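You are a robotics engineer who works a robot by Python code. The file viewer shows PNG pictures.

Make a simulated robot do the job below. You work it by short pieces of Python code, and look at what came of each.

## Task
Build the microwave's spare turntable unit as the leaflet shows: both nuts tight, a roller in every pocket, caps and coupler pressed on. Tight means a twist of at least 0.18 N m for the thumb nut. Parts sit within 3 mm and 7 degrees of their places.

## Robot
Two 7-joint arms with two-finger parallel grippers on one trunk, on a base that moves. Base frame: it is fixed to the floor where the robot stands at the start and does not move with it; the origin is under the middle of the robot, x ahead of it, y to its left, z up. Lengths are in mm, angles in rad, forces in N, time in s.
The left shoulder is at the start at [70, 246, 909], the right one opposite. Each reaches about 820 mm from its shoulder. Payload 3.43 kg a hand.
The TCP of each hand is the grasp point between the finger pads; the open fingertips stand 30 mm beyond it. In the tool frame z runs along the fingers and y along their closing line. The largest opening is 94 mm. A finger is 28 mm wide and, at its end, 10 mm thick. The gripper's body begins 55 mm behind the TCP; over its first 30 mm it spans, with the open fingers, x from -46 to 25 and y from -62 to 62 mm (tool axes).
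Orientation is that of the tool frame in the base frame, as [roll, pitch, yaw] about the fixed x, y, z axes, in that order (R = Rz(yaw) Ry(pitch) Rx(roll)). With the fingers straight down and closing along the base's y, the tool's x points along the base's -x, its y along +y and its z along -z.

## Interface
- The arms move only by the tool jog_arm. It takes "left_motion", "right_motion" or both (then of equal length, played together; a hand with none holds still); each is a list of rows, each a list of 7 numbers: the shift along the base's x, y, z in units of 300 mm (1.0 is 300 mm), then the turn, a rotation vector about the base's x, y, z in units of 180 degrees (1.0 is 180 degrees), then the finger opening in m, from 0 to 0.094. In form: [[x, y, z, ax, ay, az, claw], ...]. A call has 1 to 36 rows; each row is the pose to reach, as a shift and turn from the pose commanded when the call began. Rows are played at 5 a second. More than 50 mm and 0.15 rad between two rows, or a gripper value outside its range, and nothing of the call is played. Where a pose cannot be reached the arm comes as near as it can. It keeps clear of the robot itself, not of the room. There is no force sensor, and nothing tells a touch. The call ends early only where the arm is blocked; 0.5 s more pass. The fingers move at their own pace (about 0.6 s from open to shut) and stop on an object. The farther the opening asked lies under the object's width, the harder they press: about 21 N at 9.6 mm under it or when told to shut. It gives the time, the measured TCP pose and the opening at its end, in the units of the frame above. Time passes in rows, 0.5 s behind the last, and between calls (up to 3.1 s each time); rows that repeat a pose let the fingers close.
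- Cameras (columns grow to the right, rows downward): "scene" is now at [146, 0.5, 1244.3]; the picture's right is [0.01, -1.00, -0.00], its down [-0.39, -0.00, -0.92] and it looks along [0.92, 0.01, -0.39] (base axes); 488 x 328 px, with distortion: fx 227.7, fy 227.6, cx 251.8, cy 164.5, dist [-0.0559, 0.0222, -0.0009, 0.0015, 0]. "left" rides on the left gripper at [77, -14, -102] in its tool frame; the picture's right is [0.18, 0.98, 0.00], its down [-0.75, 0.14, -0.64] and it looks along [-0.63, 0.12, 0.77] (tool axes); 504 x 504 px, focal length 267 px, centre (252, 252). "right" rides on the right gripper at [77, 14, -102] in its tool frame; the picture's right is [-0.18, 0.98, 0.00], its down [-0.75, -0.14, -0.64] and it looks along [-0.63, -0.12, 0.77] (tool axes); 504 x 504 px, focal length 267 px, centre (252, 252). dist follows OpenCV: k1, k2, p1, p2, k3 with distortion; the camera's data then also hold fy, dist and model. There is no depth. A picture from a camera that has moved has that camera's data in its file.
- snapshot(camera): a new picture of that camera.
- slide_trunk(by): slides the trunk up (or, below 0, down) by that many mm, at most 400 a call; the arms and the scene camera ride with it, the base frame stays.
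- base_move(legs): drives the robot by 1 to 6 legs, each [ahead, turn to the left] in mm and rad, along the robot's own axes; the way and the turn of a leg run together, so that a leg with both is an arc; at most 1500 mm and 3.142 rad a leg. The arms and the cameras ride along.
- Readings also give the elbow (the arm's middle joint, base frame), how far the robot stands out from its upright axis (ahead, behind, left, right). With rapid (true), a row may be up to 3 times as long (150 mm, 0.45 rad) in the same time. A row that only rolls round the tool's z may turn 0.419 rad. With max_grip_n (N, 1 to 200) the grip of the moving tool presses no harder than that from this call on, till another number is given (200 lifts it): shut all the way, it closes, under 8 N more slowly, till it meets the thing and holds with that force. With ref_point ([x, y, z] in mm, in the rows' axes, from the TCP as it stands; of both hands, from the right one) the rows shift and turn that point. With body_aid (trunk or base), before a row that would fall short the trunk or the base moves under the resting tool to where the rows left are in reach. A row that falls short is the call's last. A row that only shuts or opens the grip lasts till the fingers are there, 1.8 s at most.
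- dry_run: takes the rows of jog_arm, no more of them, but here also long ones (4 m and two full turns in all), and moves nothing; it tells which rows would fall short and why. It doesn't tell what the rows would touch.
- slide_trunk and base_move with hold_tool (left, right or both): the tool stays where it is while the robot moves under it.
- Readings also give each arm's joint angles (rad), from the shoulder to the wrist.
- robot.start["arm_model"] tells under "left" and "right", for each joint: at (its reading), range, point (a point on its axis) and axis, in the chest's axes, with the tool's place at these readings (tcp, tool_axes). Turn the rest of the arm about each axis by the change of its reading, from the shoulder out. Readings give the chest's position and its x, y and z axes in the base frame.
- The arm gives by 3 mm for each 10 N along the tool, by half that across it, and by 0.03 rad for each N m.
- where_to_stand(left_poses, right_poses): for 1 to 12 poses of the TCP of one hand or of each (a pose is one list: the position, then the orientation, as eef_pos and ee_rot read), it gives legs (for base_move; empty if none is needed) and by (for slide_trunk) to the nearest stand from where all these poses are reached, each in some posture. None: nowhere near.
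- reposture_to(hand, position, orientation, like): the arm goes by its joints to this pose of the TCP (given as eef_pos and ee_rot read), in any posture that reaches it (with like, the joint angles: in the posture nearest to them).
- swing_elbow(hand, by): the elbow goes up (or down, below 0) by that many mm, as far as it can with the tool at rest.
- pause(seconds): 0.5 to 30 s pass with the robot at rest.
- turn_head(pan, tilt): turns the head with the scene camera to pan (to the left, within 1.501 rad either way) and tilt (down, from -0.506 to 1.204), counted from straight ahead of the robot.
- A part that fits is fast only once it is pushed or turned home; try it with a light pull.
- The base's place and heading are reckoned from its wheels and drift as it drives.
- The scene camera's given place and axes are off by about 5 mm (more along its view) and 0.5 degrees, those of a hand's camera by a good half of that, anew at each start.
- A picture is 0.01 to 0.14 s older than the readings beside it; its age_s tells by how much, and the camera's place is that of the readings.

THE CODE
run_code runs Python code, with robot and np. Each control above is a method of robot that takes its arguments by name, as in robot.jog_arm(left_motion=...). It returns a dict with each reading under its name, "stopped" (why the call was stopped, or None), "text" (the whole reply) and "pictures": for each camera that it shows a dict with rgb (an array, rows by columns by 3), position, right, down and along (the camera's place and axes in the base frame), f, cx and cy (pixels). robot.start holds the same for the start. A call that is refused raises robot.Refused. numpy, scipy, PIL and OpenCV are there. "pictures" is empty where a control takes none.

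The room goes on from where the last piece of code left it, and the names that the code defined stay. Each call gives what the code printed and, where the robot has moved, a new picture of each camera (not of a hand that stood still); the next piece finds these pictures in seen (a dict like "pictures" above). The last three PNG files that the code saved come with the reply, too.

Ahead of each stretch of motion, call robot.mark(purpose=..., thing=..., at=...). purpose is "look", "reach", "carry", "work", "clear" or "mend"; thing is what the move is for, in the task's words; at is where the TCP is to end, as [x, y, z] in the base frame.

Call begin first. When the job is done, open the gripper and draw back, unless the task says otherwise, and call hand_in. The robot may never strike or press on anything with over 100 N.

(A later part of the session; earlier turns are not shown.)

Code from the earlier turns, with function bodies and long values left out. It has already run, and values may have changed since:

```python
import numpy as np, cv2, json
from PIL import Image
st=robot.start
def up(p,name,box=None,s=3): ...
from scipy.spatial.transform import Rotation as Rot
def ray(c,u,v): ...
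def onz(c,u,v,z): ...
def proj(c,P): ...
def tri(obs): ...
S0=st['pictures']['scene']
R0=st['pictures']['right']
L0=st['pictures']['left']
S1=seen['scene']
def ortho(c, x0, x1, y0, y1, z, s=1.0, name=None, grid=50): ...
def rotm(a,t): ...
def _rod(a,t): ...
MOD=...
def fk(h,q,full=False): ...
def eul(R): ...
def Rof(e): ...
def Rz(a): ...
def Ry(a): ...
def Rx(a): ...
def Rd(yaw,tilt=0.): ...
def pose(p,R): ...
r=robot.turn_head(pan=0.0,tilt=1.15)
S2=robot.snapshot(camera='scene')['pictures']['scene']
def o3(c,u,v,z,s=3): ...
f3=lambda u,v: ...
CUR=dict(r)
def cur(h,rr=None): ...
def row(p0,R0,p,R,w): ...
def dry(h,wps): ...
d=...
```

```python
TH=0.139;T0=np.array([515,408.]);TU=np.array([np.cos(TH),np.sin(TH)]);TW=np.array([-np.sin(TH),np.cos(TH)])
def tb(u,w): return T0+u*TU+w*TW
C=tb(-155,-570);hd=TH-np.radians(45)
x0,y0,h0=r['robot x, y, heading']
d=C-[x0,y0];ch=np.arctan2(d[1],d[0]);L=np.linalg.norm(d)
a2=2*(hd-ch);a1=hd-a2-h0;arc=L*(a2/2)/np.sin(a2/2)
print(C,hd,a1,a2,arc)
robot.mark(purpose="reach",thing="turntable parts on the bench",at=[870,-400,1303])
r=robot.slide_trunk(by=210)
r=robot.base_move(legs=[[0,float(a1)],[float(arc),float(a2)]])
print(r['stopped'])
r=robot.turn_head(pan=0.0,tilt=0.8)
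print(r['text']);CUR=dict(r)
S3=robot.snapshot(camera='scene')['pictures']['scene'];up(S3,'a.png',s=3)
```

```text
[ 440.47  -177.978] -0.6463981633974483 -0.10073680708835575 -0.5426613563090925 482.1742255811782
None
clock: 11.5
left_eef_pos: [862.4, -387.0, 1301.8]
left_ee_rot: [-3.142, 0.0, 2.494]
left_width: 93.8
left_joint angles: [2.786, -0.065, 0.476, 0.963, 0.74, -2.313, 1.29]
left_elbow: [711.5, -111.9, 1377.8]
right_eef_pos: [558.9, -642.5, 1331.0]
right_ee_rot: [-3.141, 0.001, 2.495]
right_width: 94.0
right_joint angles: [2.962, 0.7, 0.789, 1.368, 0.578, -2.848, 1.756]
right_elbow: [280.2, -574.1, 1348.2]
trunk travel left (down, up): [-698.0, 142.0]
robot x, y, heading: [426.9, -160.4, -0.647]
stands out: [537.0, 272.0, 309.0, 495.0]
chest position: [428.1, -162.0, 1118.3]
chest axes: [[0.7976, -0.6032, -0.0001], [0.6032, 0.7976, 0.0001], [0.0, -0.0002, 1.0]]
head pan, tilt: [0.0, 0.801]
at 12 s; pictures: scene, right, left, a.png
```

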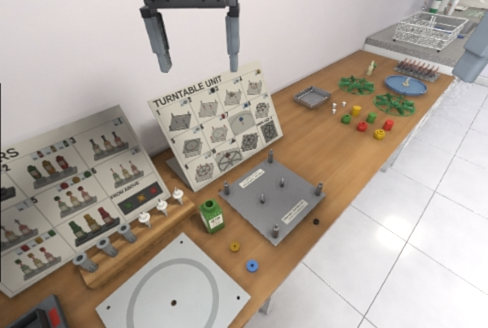

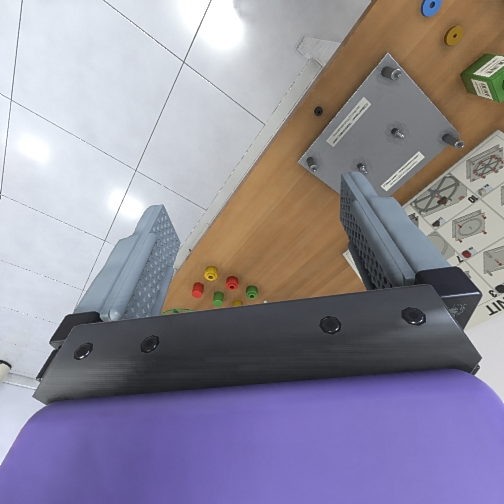

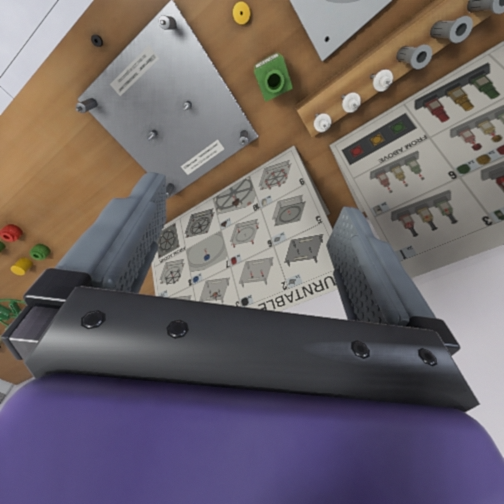

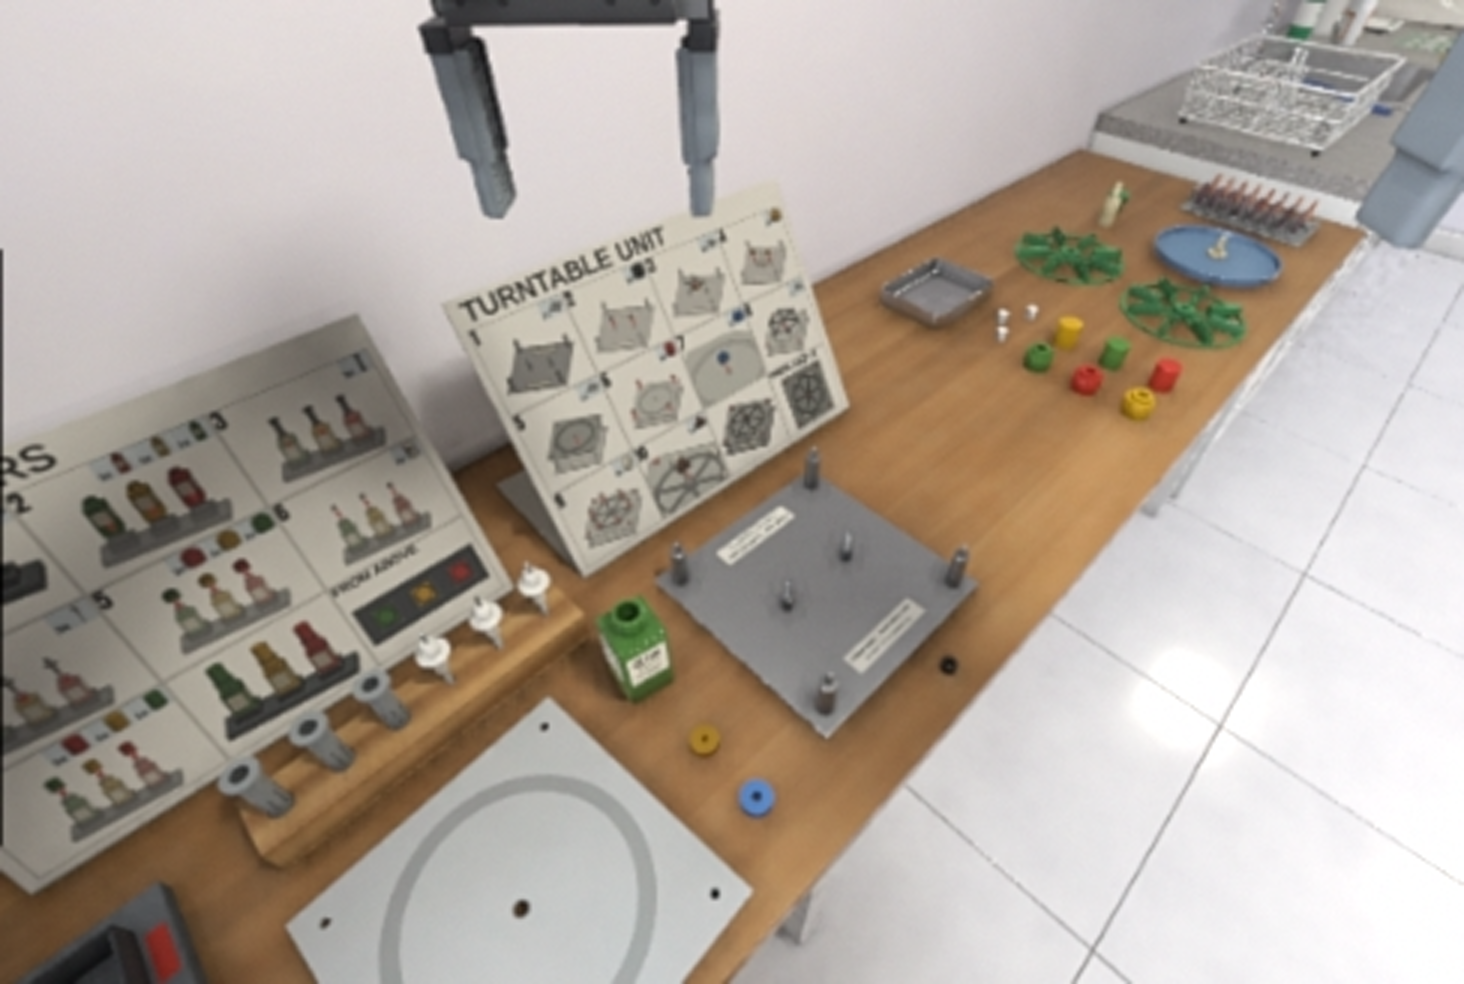

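```python
L1=robot.snapshot(camera='left')['pictures']['left'];R1=robot.snapshot(camera='right')['pictures']['right']
print(tri([(S3,*f3(584,575)),(L1,295,145.5)]))
print(tri([(S3,*f3(443,302)),(S0,*f3(997,313))]))
print(tri([(S3,*f3(779,181)),(S0,*f3(1259,312))]))
print(tri([(S3,*f3(848,407)),(S0,*f3(1286,508))]))
print('brass',tri([(S3,*f3(704,738)),(L1,240.5,13),(R1,454,34)]))
print('spacer',tri([(S3,*f3(948,664)),(L1,96.5,39.5),(R1,318.5,110.5)]))
print('blue',tri([(S3,*f3(757,796)),(R1,431.5,5.5)]))
print('cover hole',tri([(S3,*f3(544,726)),(L1,326.5,39.5)]))
up(L1,'a.png',(60,0,360,320),s=4)
up(R1,'b.png',(280,0,504,320),s=4)
```

```text
(array([ 995.149, -358.084,  843.415]), [3.48, 3.48])
(array([1154.617, -345.259, 1097.709]), [3.62, 3.62])
(array([1172.184, -749.731, 1102.967]), [6.46, 6.46])
(array([1036.317, -770.411,  842.619]), [4.21, 4.21])
brass (array([ 767.162, -360.195,  846.424]), [1.05, 0.92, 1.29])
spacer (array([ 690.742, -589.271,  839.384]), [0.37, 0.74, 0.53])
blue (array([ 701.979, -368.605,  843.551]), [1.08, 1.08])
cover hole (array([ 857.384, -252.11 ,  854.828]), [1.57, 1.57])
at 12 s; pictures: a.png, b.png
```

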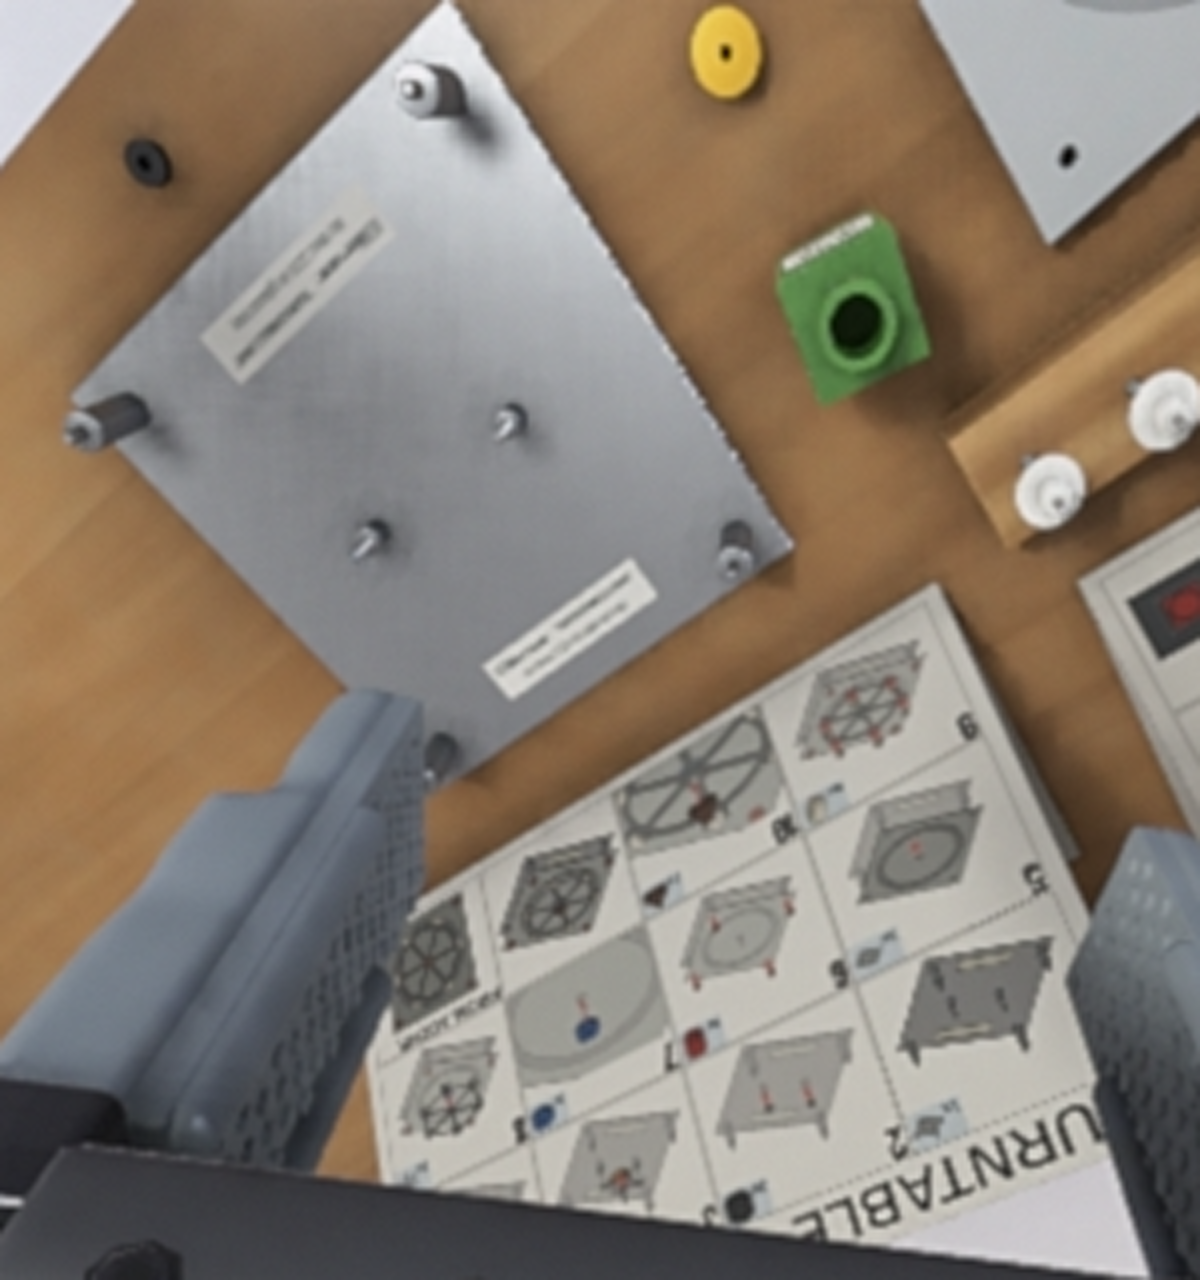

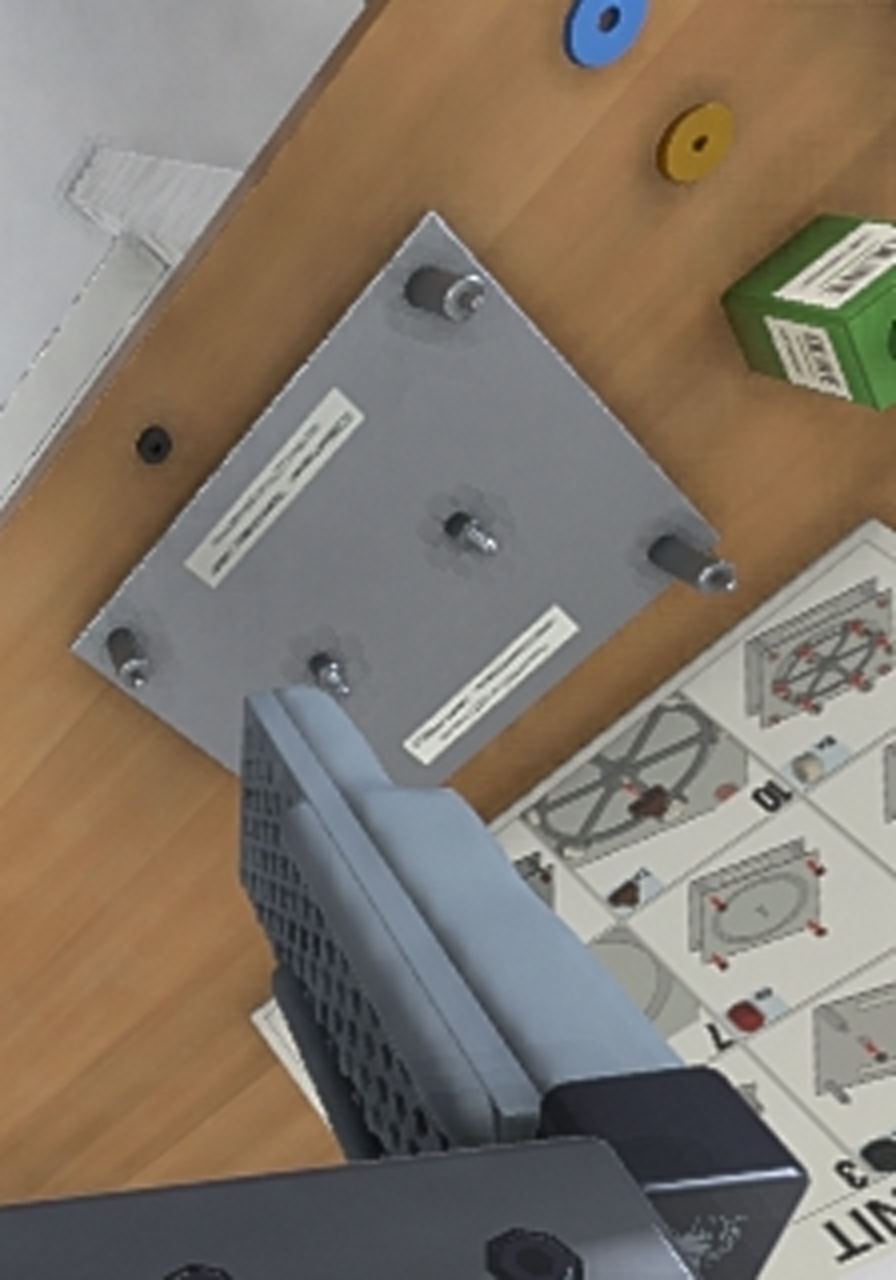

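```python
from scipy.spatial.transform import Slerp
from scipy.optimize import least_squares
def planeview(c,O,ex,ey,W,H,s,name=None):
    xx,yy=np.meshgrid((np.arange(int(W*s))+.5)/s,(np.arange(int(H*s))+.5)/s)
    P=O+xx.reshape(-1,1)*ex+yy.reshape(-1,1)*ey
    uv=proj(c,P).astype(np.float32);uv[((P-c['position'])@c['along'])<10]=-100
    im=cv2.remap(c['rgb'],uv[:,0].reshape(xx.shape),uv[:,1].reshape(xx.shape),cv2.INTER_CUBIC)
    if name: Image.fromarray(im).save(name)
    return im
BL=np.array([997,-358,841.]);BR=np.array([1038,-772,841.])
lex=(BR-BL)/np.linalg.norm(BR-BL)
TL=np.array([1140,-345,1098.]);ley=BL-TL;ley-=lex*(ley@lex);LH=np.linalg.norm(ley);ley/=LH;TL=BL-ley*LH
print(LH,np.linalg.norm(BR-BL),ley)
planeview(L1,TL-10*lex-10*ley,lex,ley,440,320,3,'a.png')
# ---- kinematics with swivel
def chest(rr=None):
    rr=rr or CUR
    return np.array(rr['chest position'],float),np.array(rr['chest axes'],float).T
def ik(h,p,R,q0,ch=None,it=80):
    cp,cR=ch or chest()
    pt=cR.T@(np.array(p)-cp);Rt=cR.T@R;q=np.array(q0,float);rg=MOD[h]['rng']
    for k in range(it):
        pp,RR,pts,axs=fk(h,q,True)
        e=np.r_[(pt-pp)/300,Rot.from_matrix(Rt@RR.T).as_rotvec()]
        if np.linalg.norm(e)<1e-4:break
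        J=np.vstack([np.cross(axs,pp-pts).T/300,axs.T])
        free=np.ones(7,bool)
        for _ in range(3):
            Jf=J*free;dq=Jf.T@np.linalg.solve(Jf@Jf.T+1e-3*np.eye(6),e)
            bad=((q<=rg[:,0]+1e-6)&(dq<0))|((q>=rg[:,1]-1e-6)&(dq>0))
            if not bad.any():break
            free&=~bad
        m=np.abs(dq).max()
        if m>.3:dq*=.3/m
        q=np.clip(q+dq,rg[:,0],rg[:,1])
    return q,np.linalg.norm(e[:3])*300,np.linalg.norm(e[3:])
def shoulder(h,ch=None):
    cp,cR=ch or chest();return cp+cR@np.array([69.9,246.4*(1 if h=='left' else -1),0])
def wdist(h,p,R,ch=None): return np.linalg.norm(np.array(p)-190*R[:,2]-shoulder(h,ch))
CAMT={'left':np.array([77,-14,-102.]),'right':np.array([77,14,-102.])}
def camof(h,p,R):
    rr={'left':(L0,'left'),'right':(R0,'right')}[h][0];p0,R0_=cur(h,st)
    A=R@R0_.T
    return dict(position=p+A@(rr['position']-p0),right=A@rr['right'],down=A@rr['down'],along=A@rr['along'],f=rr['f'],cx=252.,cy=252.)
print(shoulder('left'),shoulder('right'))
for p,R in [([930,-560,1040],Rd(0.1,0.8)),([960,-560,1060],Rd(0.1,0.85)),([950,-560,1100],Rd(0.1,0.8)),([980,-560,1120],Rd(0.1,0.7))]:
    c=camof('right',np.array(p,float),R)
    print(p,wdist('right',p,R),c['position'],proj(c,[TL,TL+415*lex,BL,BR]).round())
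    print(dry('right',[(p,R)])['text'])
```

```text
294.3903246510484 416.0252396189443 [-0.485 -0.048 -0.873]
[ 632.481   -7.635 1118.318] [ 335.224 -400.692 1118.268]
[930, -560, 1040] 493.61362014072307 [ 801.71  -558.719 1055.286] [[437. 284.]
 [125. 321.]
 [478. -35.]
 [  9.  80.]]
every row is in reach
[960, -560, 1060] 517.3707250201014 [ 831.108 -558.779 1068.893] [[ 449.  259.]
 [ 112.  302.]
 [ 522. -141.]
 [ -41.   18.]]
every row is in reach
[950, -560, 1100] 522.0282508576119 [ 821.71  -558.719 1115.286] [[ 439.  234.]
 [ 113.  279.]
 [ 484. -142.]
 [ -16.    2.]]
every row is in reach
[980, -560, 1120] 569.7021978547842 [ 853.862 -558.503 1147.94 ] [[ 456.  228.]
 [ 101.  278.]
 [ 487. -166.]
 [ -16.  -17.]]
every row is in reach
at 12 s; pictures: scene, a.png
```

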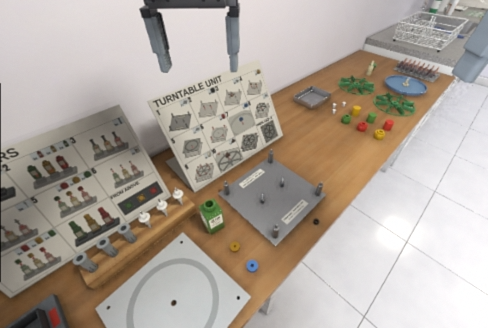

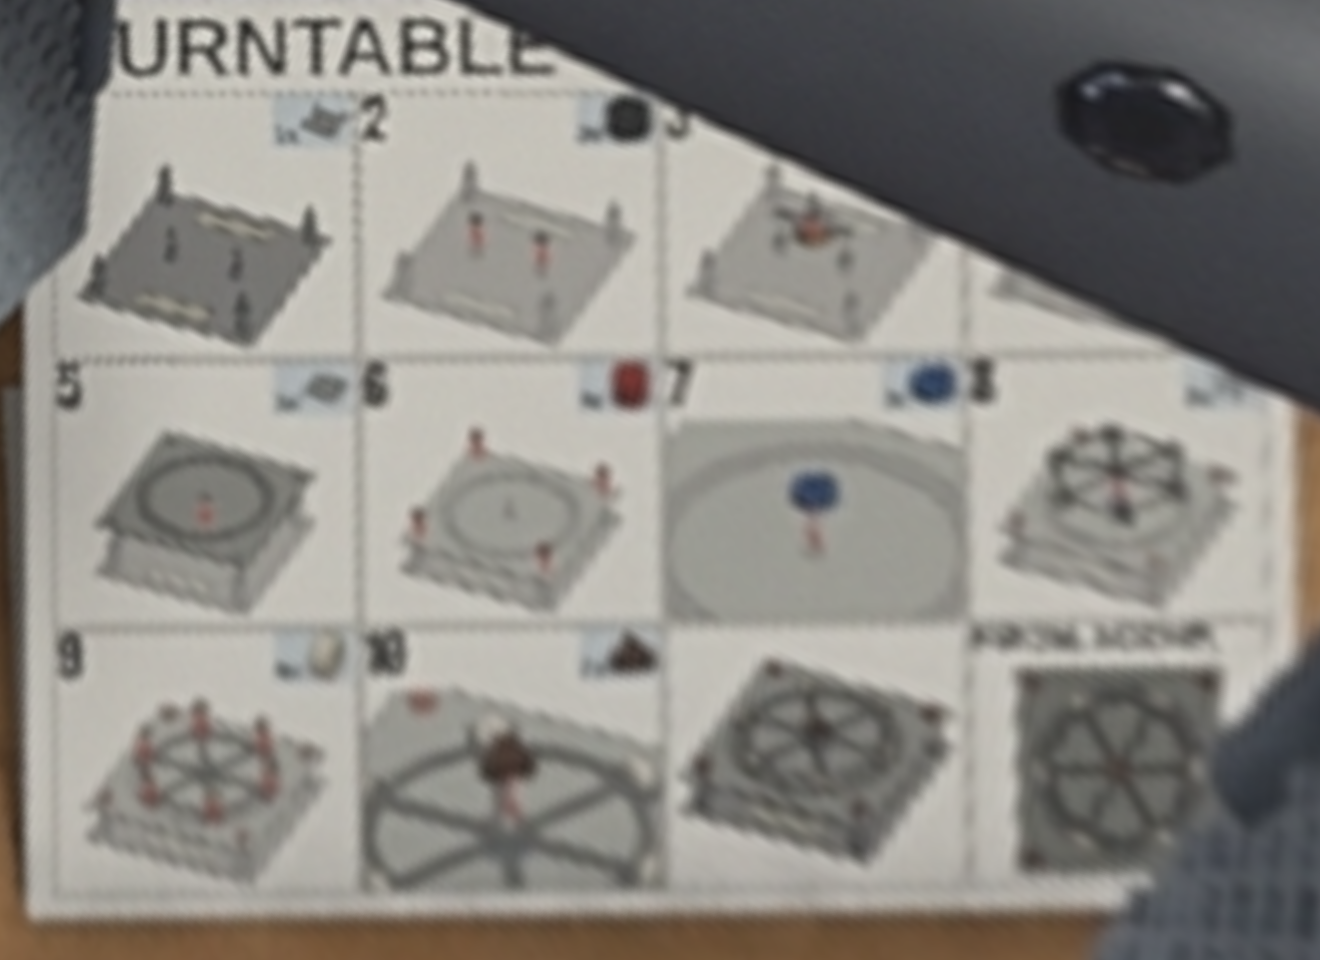

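```python
robot.mark(purpose="look",thing="parts at the left of the bench",at=[862,-387,1302])
r=robot.turn_head(pan=1.45,tilt=0.8);CUR=dict(r)
S4=robot.snapshot(camera='scene')['pictures']['scene'];up(S4,'a.png',s=3)
ortho(S4,560,1200,-50,520,838,2.0,'b.png',50);
```

```text
at 13 s; pictures: scene, a.png, b.png
```

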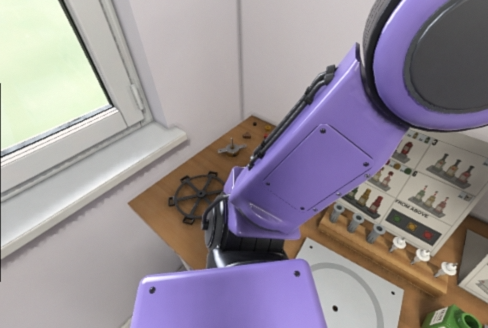

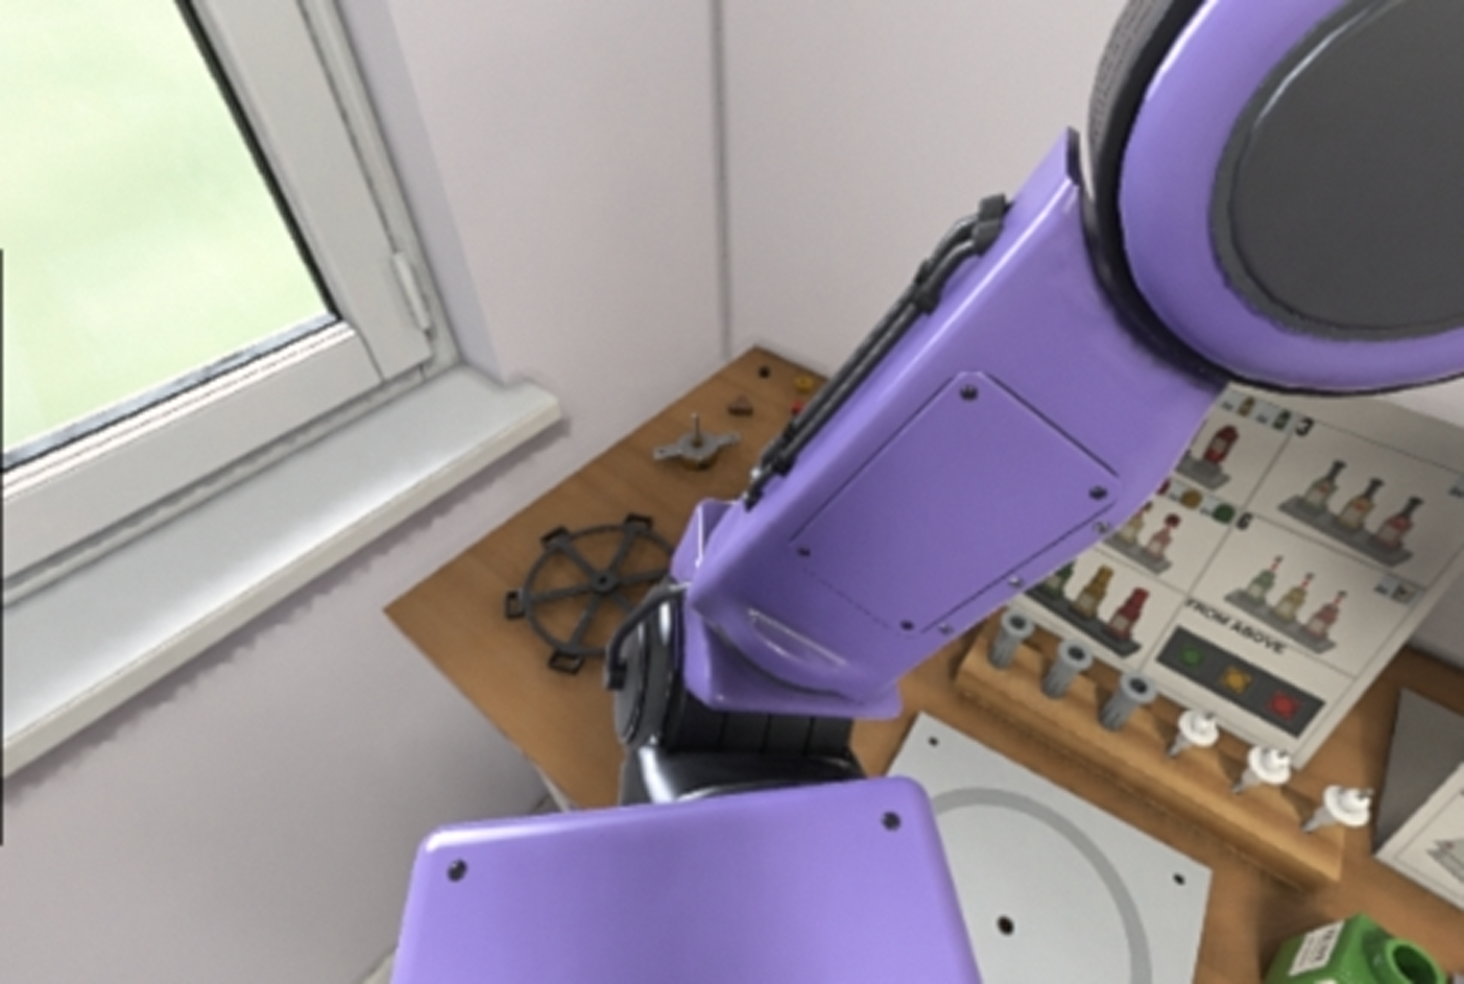

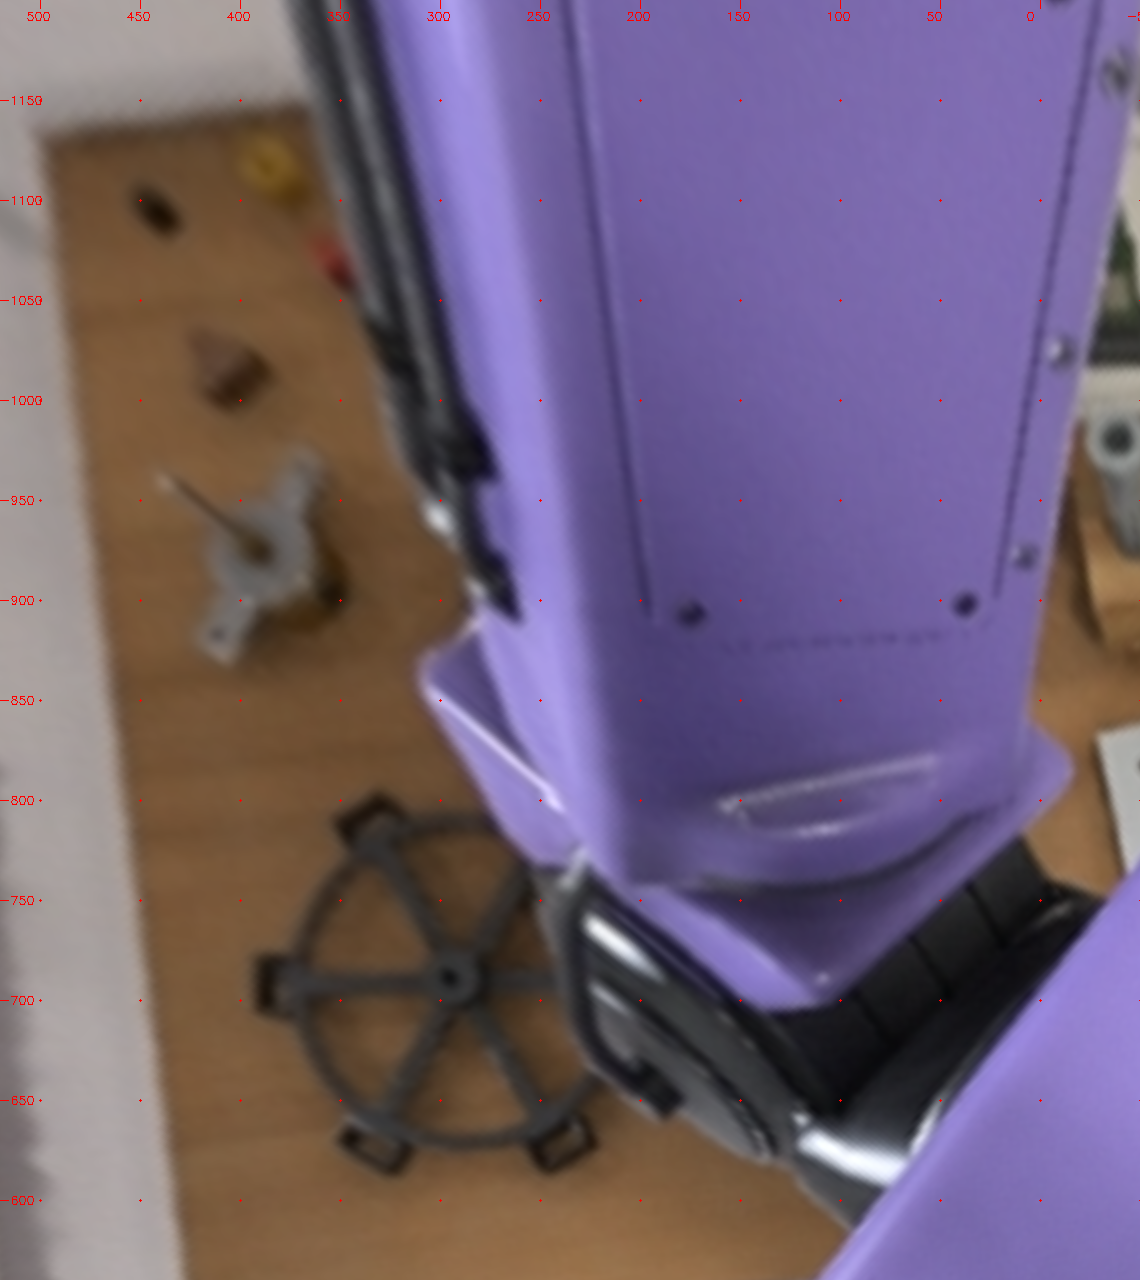

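```python
def tow(P): d=np.array(P[:2])-T0;return np.array([d@TU,d@TW,P[2]])
P,e=tri([(S0,*f3(331,517)),(S4,*f3(556,398))]);print('sill',P,e,tow(P))
print('sill edge',tow(o3(S4,5,752,P[2])),tow(o3(S4,460,365,P[2])))
# wall corner line
for c,(u,v) in ((S0,(360,260)),(S4,(722,200))):
    o,d=ray(c,*f3(u,v));print(o,d)
o1,d1=ray(S0,*f3(366,280));o2,d2=ray(S4,*f3(722,200))
t=np.linalg.solve(np.array([d1[:2],-d2[:2]]).T,(o2-o1)[:2]);WC=o1+t[0]*d1;print('wall corner',WC,tow(WC))
P,e=tri([(S0,*f3(447,483)),(S4,*f3(756,346))]);print('table corner',P,e,tow(P))
P,e=tri([(S0,*f3(471,491)),(S4,*f3(763,372))]);print('spacer B',P,e,tow(P))

def plan(p0,R0,w0,wps,vmax=45.,wmax=0.135,blend=0.5,ease=True,n=None):
    """wps: list of (p,R,w[,vmax]); returns list of (p,R,w) per row, smooth corners, eased ends"""
    Ps=[np.array(p0,float)]+[np.array(w[0],float) for w in wps];Rs=[R0]+[w[1] for w in wps];Ws=[w0]+[w[2] for w in wps]
    T=[0.]
    for i,wp in enumerate(wps):
        v=wp[3] if len(wp)>3 else vmax
        rv=Rot.from_matrix(Rs[i].T@Rs[i+1]).as_rotvec()
        T.append(T[-1]+max(np.linalg.norm(Ps[i+1]-Ps[i])/v,np.linalg.norm(rv)/wmax,1e-3))
    T=np.array(T);sl=Slerp(T,Rot.from_matrix(np.array(Rs)));Ps=np.array(Ps)
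    tot=T[-1];ramp=min(2.,tot) if ease else 0.
    N=n or max(1,int(np.ceil(tot+ramp-1e-6)))
    vv=np.minimum(1,np.minimum((np.arange(N)+1)/(ramp+1),(N-np.arange(N))/(ramp+1)))
    ts=np.cumsum(vv)/vv.sum()*tot
    out=[]
    for t in ts:
        b=min(blend*2,t,tot-t) if blend else 0
        tt=np.clip(t+np.linspace(-b,b,7),0,tot)
        p=np.array([np.interp(tt,T,Ps[:,k]).mean() for k in range(3)])
        out.append((p,sl(tt).mean().as_matrix(),float(np.interp(t,T,Ws))))
    return out
CMD={h:(*cur(h),94.) for h in ('left','right')}
def rowsof(h,traj):
    p0,R0,_=CMD[h];return [row(p0,R0,p,R,np.clip(w,0,94)) for p,R,w in traj]
def mk(left=None,right=None,**kw):
    tr={}
    for h,wps in (('left',left),('right',right)):
        if wps: tr[h]=plan(*CMD[h],wps,**kw)
    N=max(len(t) for t in tr.values())
    for h,wps in (('left',left),('right',right)):
        if wps and len(tr[h])<N: tr[h]=plan(*CMD[h],wps,n=N,**kw)
    return tr
def test(tr):
    N=max(len(t) for t in tr.values());k=int(np.ceil(N/36))
    idx=list(range(N-1,-1,-k))[::-1]
    return N,robot.dry_run(**{h+'_motion':[rowsof(h,t)[i] for i in idx] for h,t in tr.items()})['text']
LOG=[]
def play(tr,verbose=True,**kw):
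    global CUR
    N=max(len(t) for t in tr.values());k=int(np.ceil(N/36));m=int(np.ceil(N/k))
    for a in range(0,N,m):
        part={h:t[a:a+m] for h,t in tr.items()}
        r=robot.jog_arm(**{h+'_motion':rowsof(h,t) for h,t in part.items()},**kw)
        CUR=dict(r)
        for h,t in part.items(): CMD[h]=t[-1]
        if r['stopped'] or 'short' in r['text']:
            print('!!!',r['text']);break
    for h in tr:
        p,R=cur(h);LOG.append((h,CMD[h],p,R,CUR[h+'_joint angles']))
        if verbose: print(h,'pos',p,'err',(p-CMD[h][0]).round(1),'rot err',Rot.from_matrix(R@CMD[h][1].T).as_rotvec().round(3),'w',CUR[h+'_width'],'q',CUR[h+'_joint angles'],'elbow',CUR[h+'_elbow'],'chest z',CUR['chest position'][2],'t',CUR['clock'])
    return r
tr=mk(left=[([930,-50,1260],Rd(0.0,0.1),80),([880,260,1150],Rd(0.6,0.25),60)],right=[([720,-640,1230],Rd(-0.2,0.4),94),([975,-610,1150],Rd(0.1,0.85),94)])
print(test(tr))
c=camof('right',*tr['right'][-1][:2]);print(proj(c,[TL,TL+415*lex,TL+210*lex+25*ley,TL+400*lex+25*ley,TL+210*lex+110*ley,TL+400*lex+110*ley,TL+400*lex+200*ley,BL,BR]).round())
```

```text
sill [785.568 458.582 944.978] [3.16, 3.16] [274.967  12.606 944.978]
sill edge [-245.818   15.564  944.978] [247.627 160.161 944.978]
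[ 146.     0.5 1244.3] [ 0.867  0.495 -0.059]
[ 525.4 -132.  1417.5] [ 0.608  0.697 -0.38 ]
wall corner [1126.003  556.991 1151.073] [ 625.753   62.898 1151.073]
table corner [1128.991  495.039  840.783] [0.72, 0.72] [620.129   1.129 840.783]
spacer B [1087.716  438.585  844.112] [1.62, 1.62] [571.43  -49.061 844.112]
(18, 'left hand would fall short: row 8, 9, 10, 11, 12, 13, 14, 15, 16, 17, 18 (row 8: joint 1, 6 at its end (1 is at the shoulder); short by 16.0 mm and 0.035 rad; another posture of the arm reaches the last pose; with body_aid the robot looks for a place from which the rows are in reach)')
[[ 491.  170.]
 [ 135.  228.]
 [ 295.  181.]
 [ 139.  207.]
 [ 286.   95.]
 [ 110.  132.]
 [  68.   27.]
 [ 608. -340.]
 [ -12. -123.]]
at 13 s; pictures: scene
```

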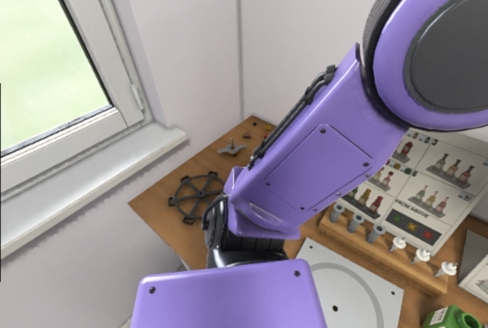

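```python
for wps in ([([930,-250,1150],Rd(-0.4,0.0),80),([970,0,1080],Rd(0.1,0.0),70),([920,290,1080],Rd(0.6,0.15),60)],
            [([930,-250,1150],Rd(-0.4,0.0),80),([970,0,1080],Rd(0.1,0.0),70),([950,320,1100],Rd(0.6,0.25),60)]):
    tr=mk(left=wps);print(test(tr))
    base=wps
    for nm,p,R in (('spacer',[1075,425,870],Rd(0.75,0.45)),('nut',[1100,372,870],Rd(0.65,0.45)),('motor',[900,368,880],Rd(0.6,0.)),('ring',[710,288,870],Rd(1.0,0.)),('roller',[870,265,880],Rd(0.3,0.))):
        tr=mk(left=base+[(np.array(p)+[0,0,80],R,40),(p,R,40)]);print(nm,round(wdist('left',p,R)),test(tr))
c=camof('left',np.array([950,320,1100.]),Rd(0.6,0.25));print(c['position'],proj(c,[[1088,439,845],[1115,382,845],[900,368,860],[890,197,845],[1100,260,845],[870,265,860]]).round())
```

```text
(20, 'every row is in reach')
spacer 542 (27, 'every row is in reach')
nut 526 (27, 'every row is in reach')
motor 464 (25, 'every row is in reach')
ring 311 (27, 'left hand would fall short: row 21, 22, 23, 24, 25, 26, 27 (row 21: joint 2, 6 at its end (1 is at the shoulder); short by 45.0 mm and 0.07 rad; another posture of the arm reaches the last pose; with body_aid the robot looks for a place from which the rows are in reach)')
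roller 365 (24, 'left hand would fall short: row 21, 22, 23, 24 (row 21: joint 2, 6 at its end (1 is at the shoulder); short by 17.0 mm and 0.035 rad; another posture of the arm reaches the last pose; with body_aid the robot looks for a place from which the rows are in reach)')
(20, 'every row is in reach')
spacer 542 (27, 'every row is in reach')
nut 526 (27, 'every row is in reach')
motor 464 (26, 'every row is in reach')
ring 311 (28, 'left hand would fall short: row 22, 23, 24, 25, 26, 27, 28 (row 22: joint 2, 6 at its end (1 is at the shoulder); short by 45.0 mm and 0.07 rad; another posture of the arm reaches the last pose; with body_aid the robot looks for a place from which the rows are in reach)')
roller 365 (26, 'left hand would fall short: row 23, 24, 25, 26 (row 23: joint 2, 6 at its end (1 is at the shoulder); short by 18.0 mm and 0.035 rad; another posture of the arm reaches the last pose; with body_aid the robot looks for a place from which the rows are in reach)')
[ 876.673  250.222 1178.507] [[ 253.  187.]
 [ 214.  175.]
 [ 335.   55.]
 [ 204. -187.]
 [ 145.  110.]
 [ 294. -101.]]
at 13 s; pictures: scene
```

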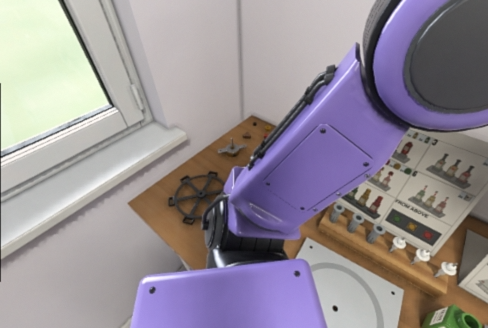

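```python
pl=np.array([915,290,1090.]);Rl=Rd(0.45,0.12)
c=camof('left',pl,Rl);print(c['position'],proj(c,[[1088,439,845],[1115,382,845],[900,368,860],[890,197,845],[1100,260,845],[870,265,860]]).round())
tr=mk(left=[([930,-250,1150],Rd(-0.4,0.0),85),([970,0,1085],Rd(0.05,0.0),75),(pl,Rl,70)],right=[([720,-650,1230],Rd(-0.2,0.4),94),([975,-610,1140],Rd(0.1,0.85),94)])
N,t=test(tr);print(t)
if 'every row' in t:
    robot.mark(purpose="look",thing="leaflet and far spacer",at=[975,-610,1140])
    play(tr)
    L2=robot.snapshot(camera='left')['pictures']['left'];R2=robot.snapshot(camera='right')['pictures']['right']
    planeview(R2,TL-10*lex-10*ley,lex,ley,440,250,3.5,'a.png')
    up(L2,'b.png',(0,0,504,300),s=3)
```

```text
[ 841.992  236.757 1180.798] [[266. 238.]
 [230. 232.]
 [320. 126.]
 [194.  -6.]
 [166. 188.]
 [267.  31.]]
every row is in reach
left pos [ 914.   289.6 1092.3] err [-1.  -0.4  2.3] rot err [-0.003 -0.     0.001] w 70.3 q [1.642, 2.421, 2.032, 1.864, -0.482, -2.587, 1.58] elbow [601.1, 283.5, 1119.3] chest z 1118.4 t 19.6
right pos [ 976.1 -609.2 1141.6] err [1.1 0.8 1.6] rot err [-0.    -0.     0.001] w 94.0 q [1.682, 0.346, 1.857, 1.086, -1.283, -1.243, 0.34] elbow [516.1, -626.0, 1158.1] chest z 1118.4 t 19.6
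at 20 s; pictures: scene, right, left, a.png, b.png
```

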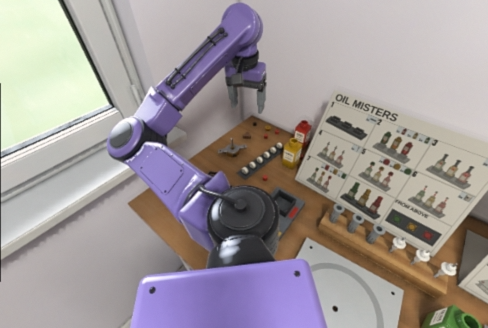

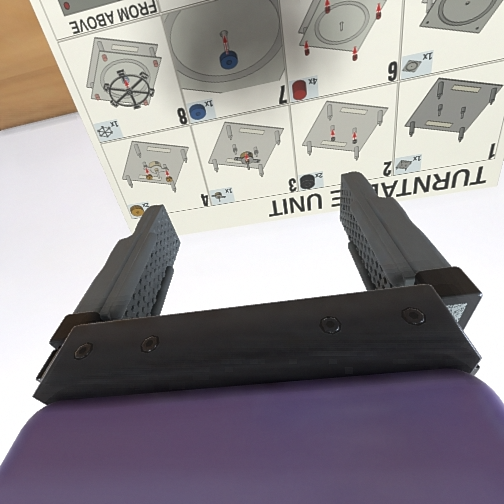

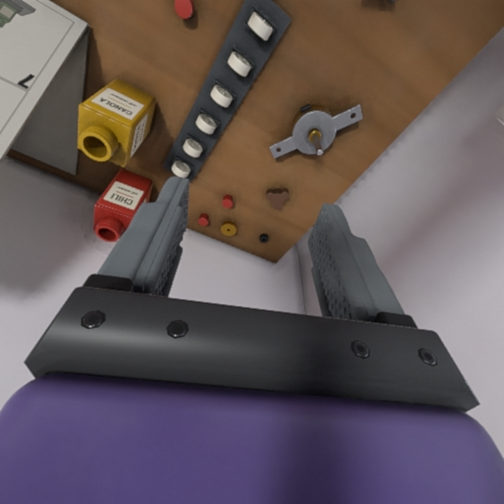

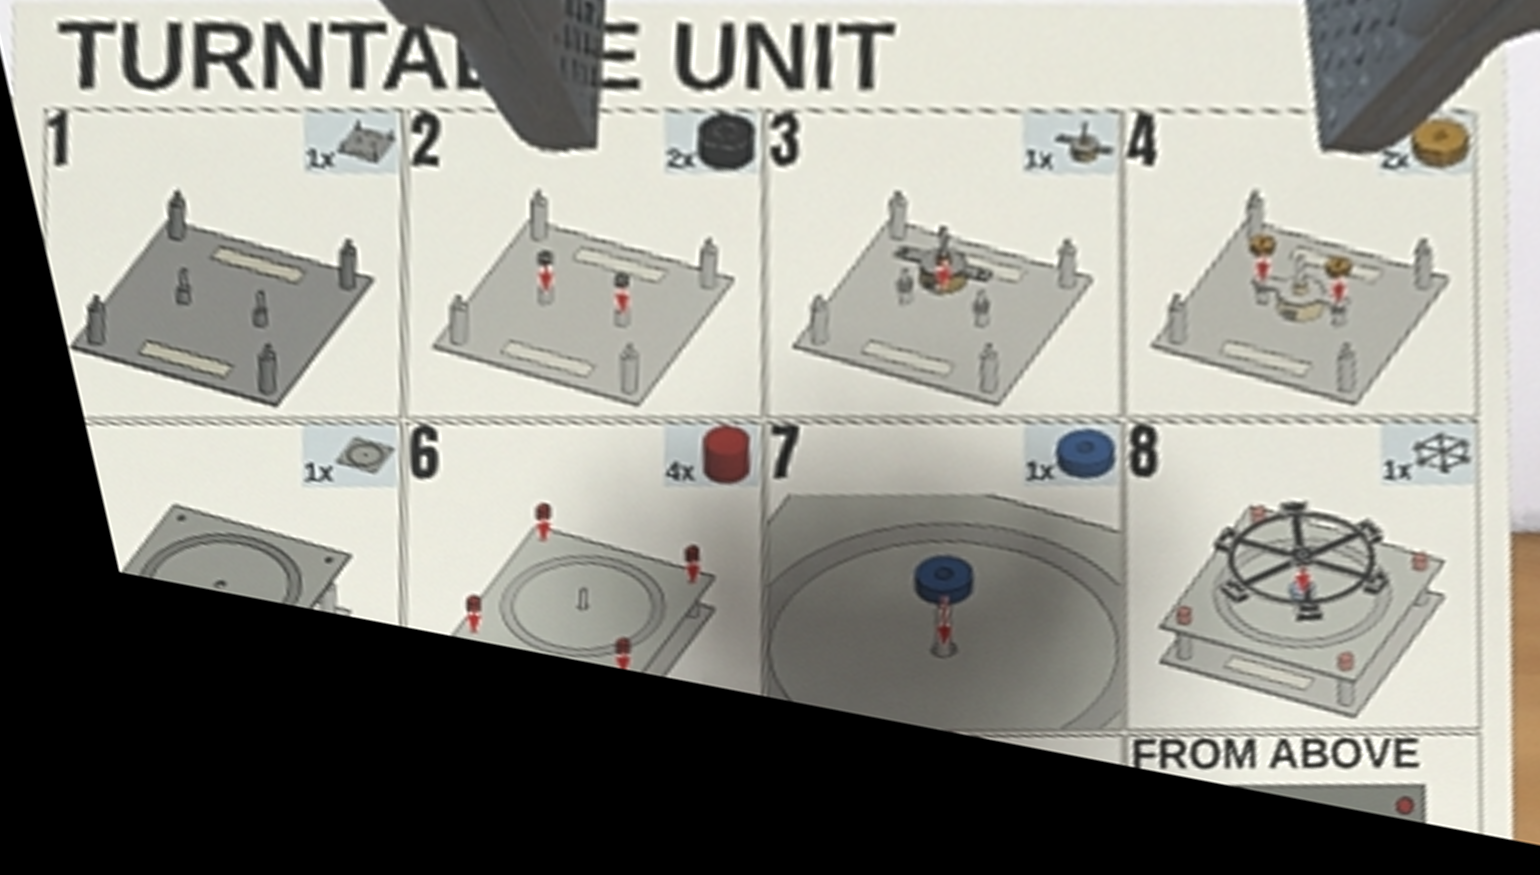

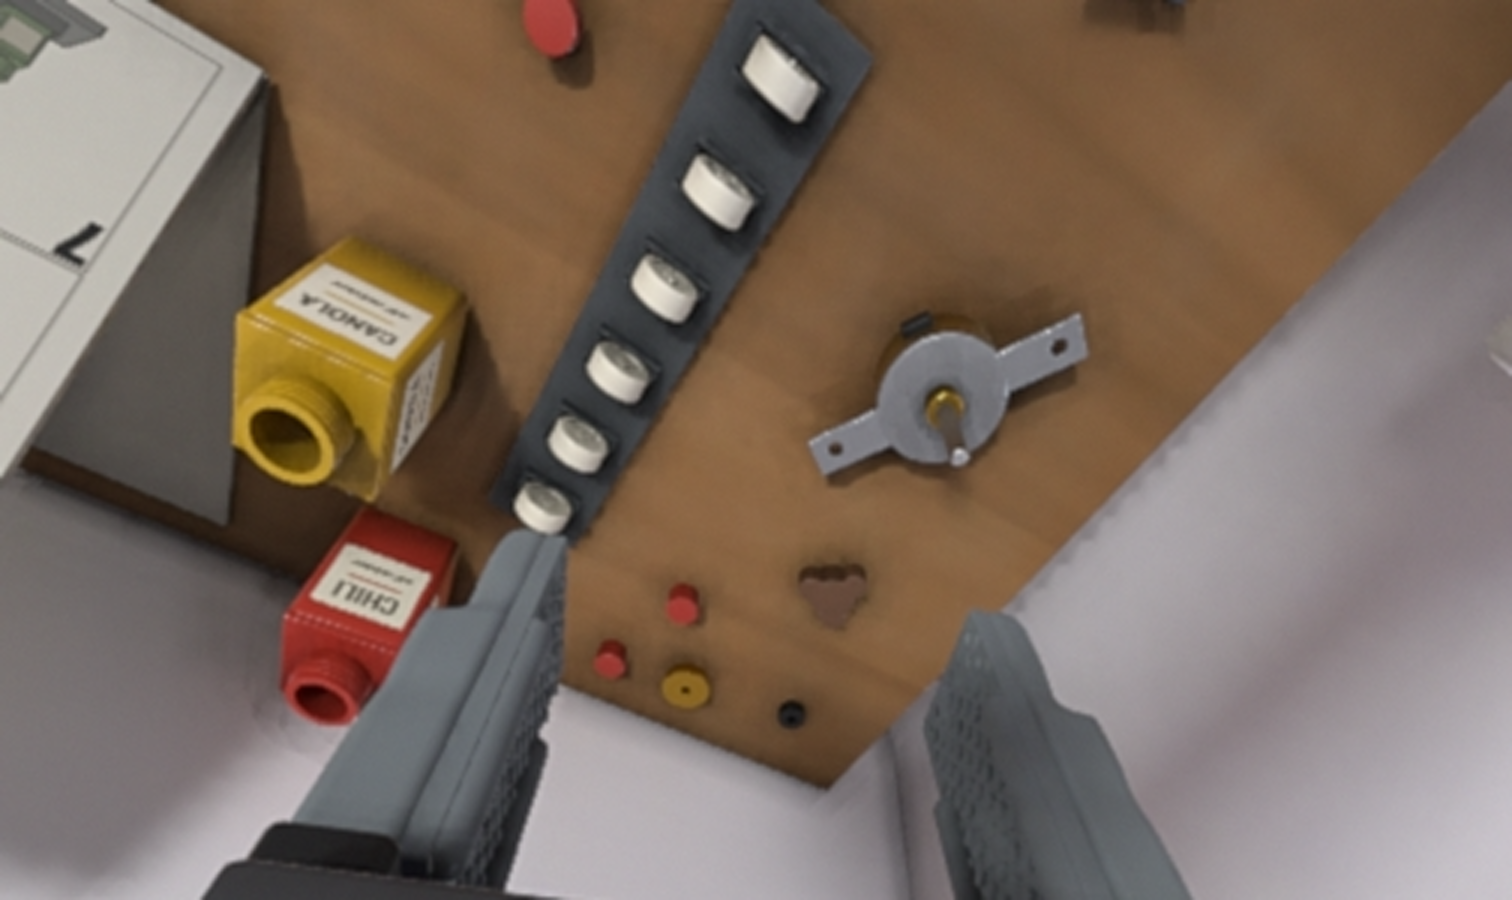

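```python
S5=robot.snapshot(camera='scene')['pictures']['scene']
up(S5,'a.png',(190,95,340,215),s=9)
up(R2,'b.png',(110,120,400,225),s=5)
up(L2,'c.png',(150,150,370,300),s=6)
```

```text
at 20 s; pictures: a.png, b.png, c.png
```

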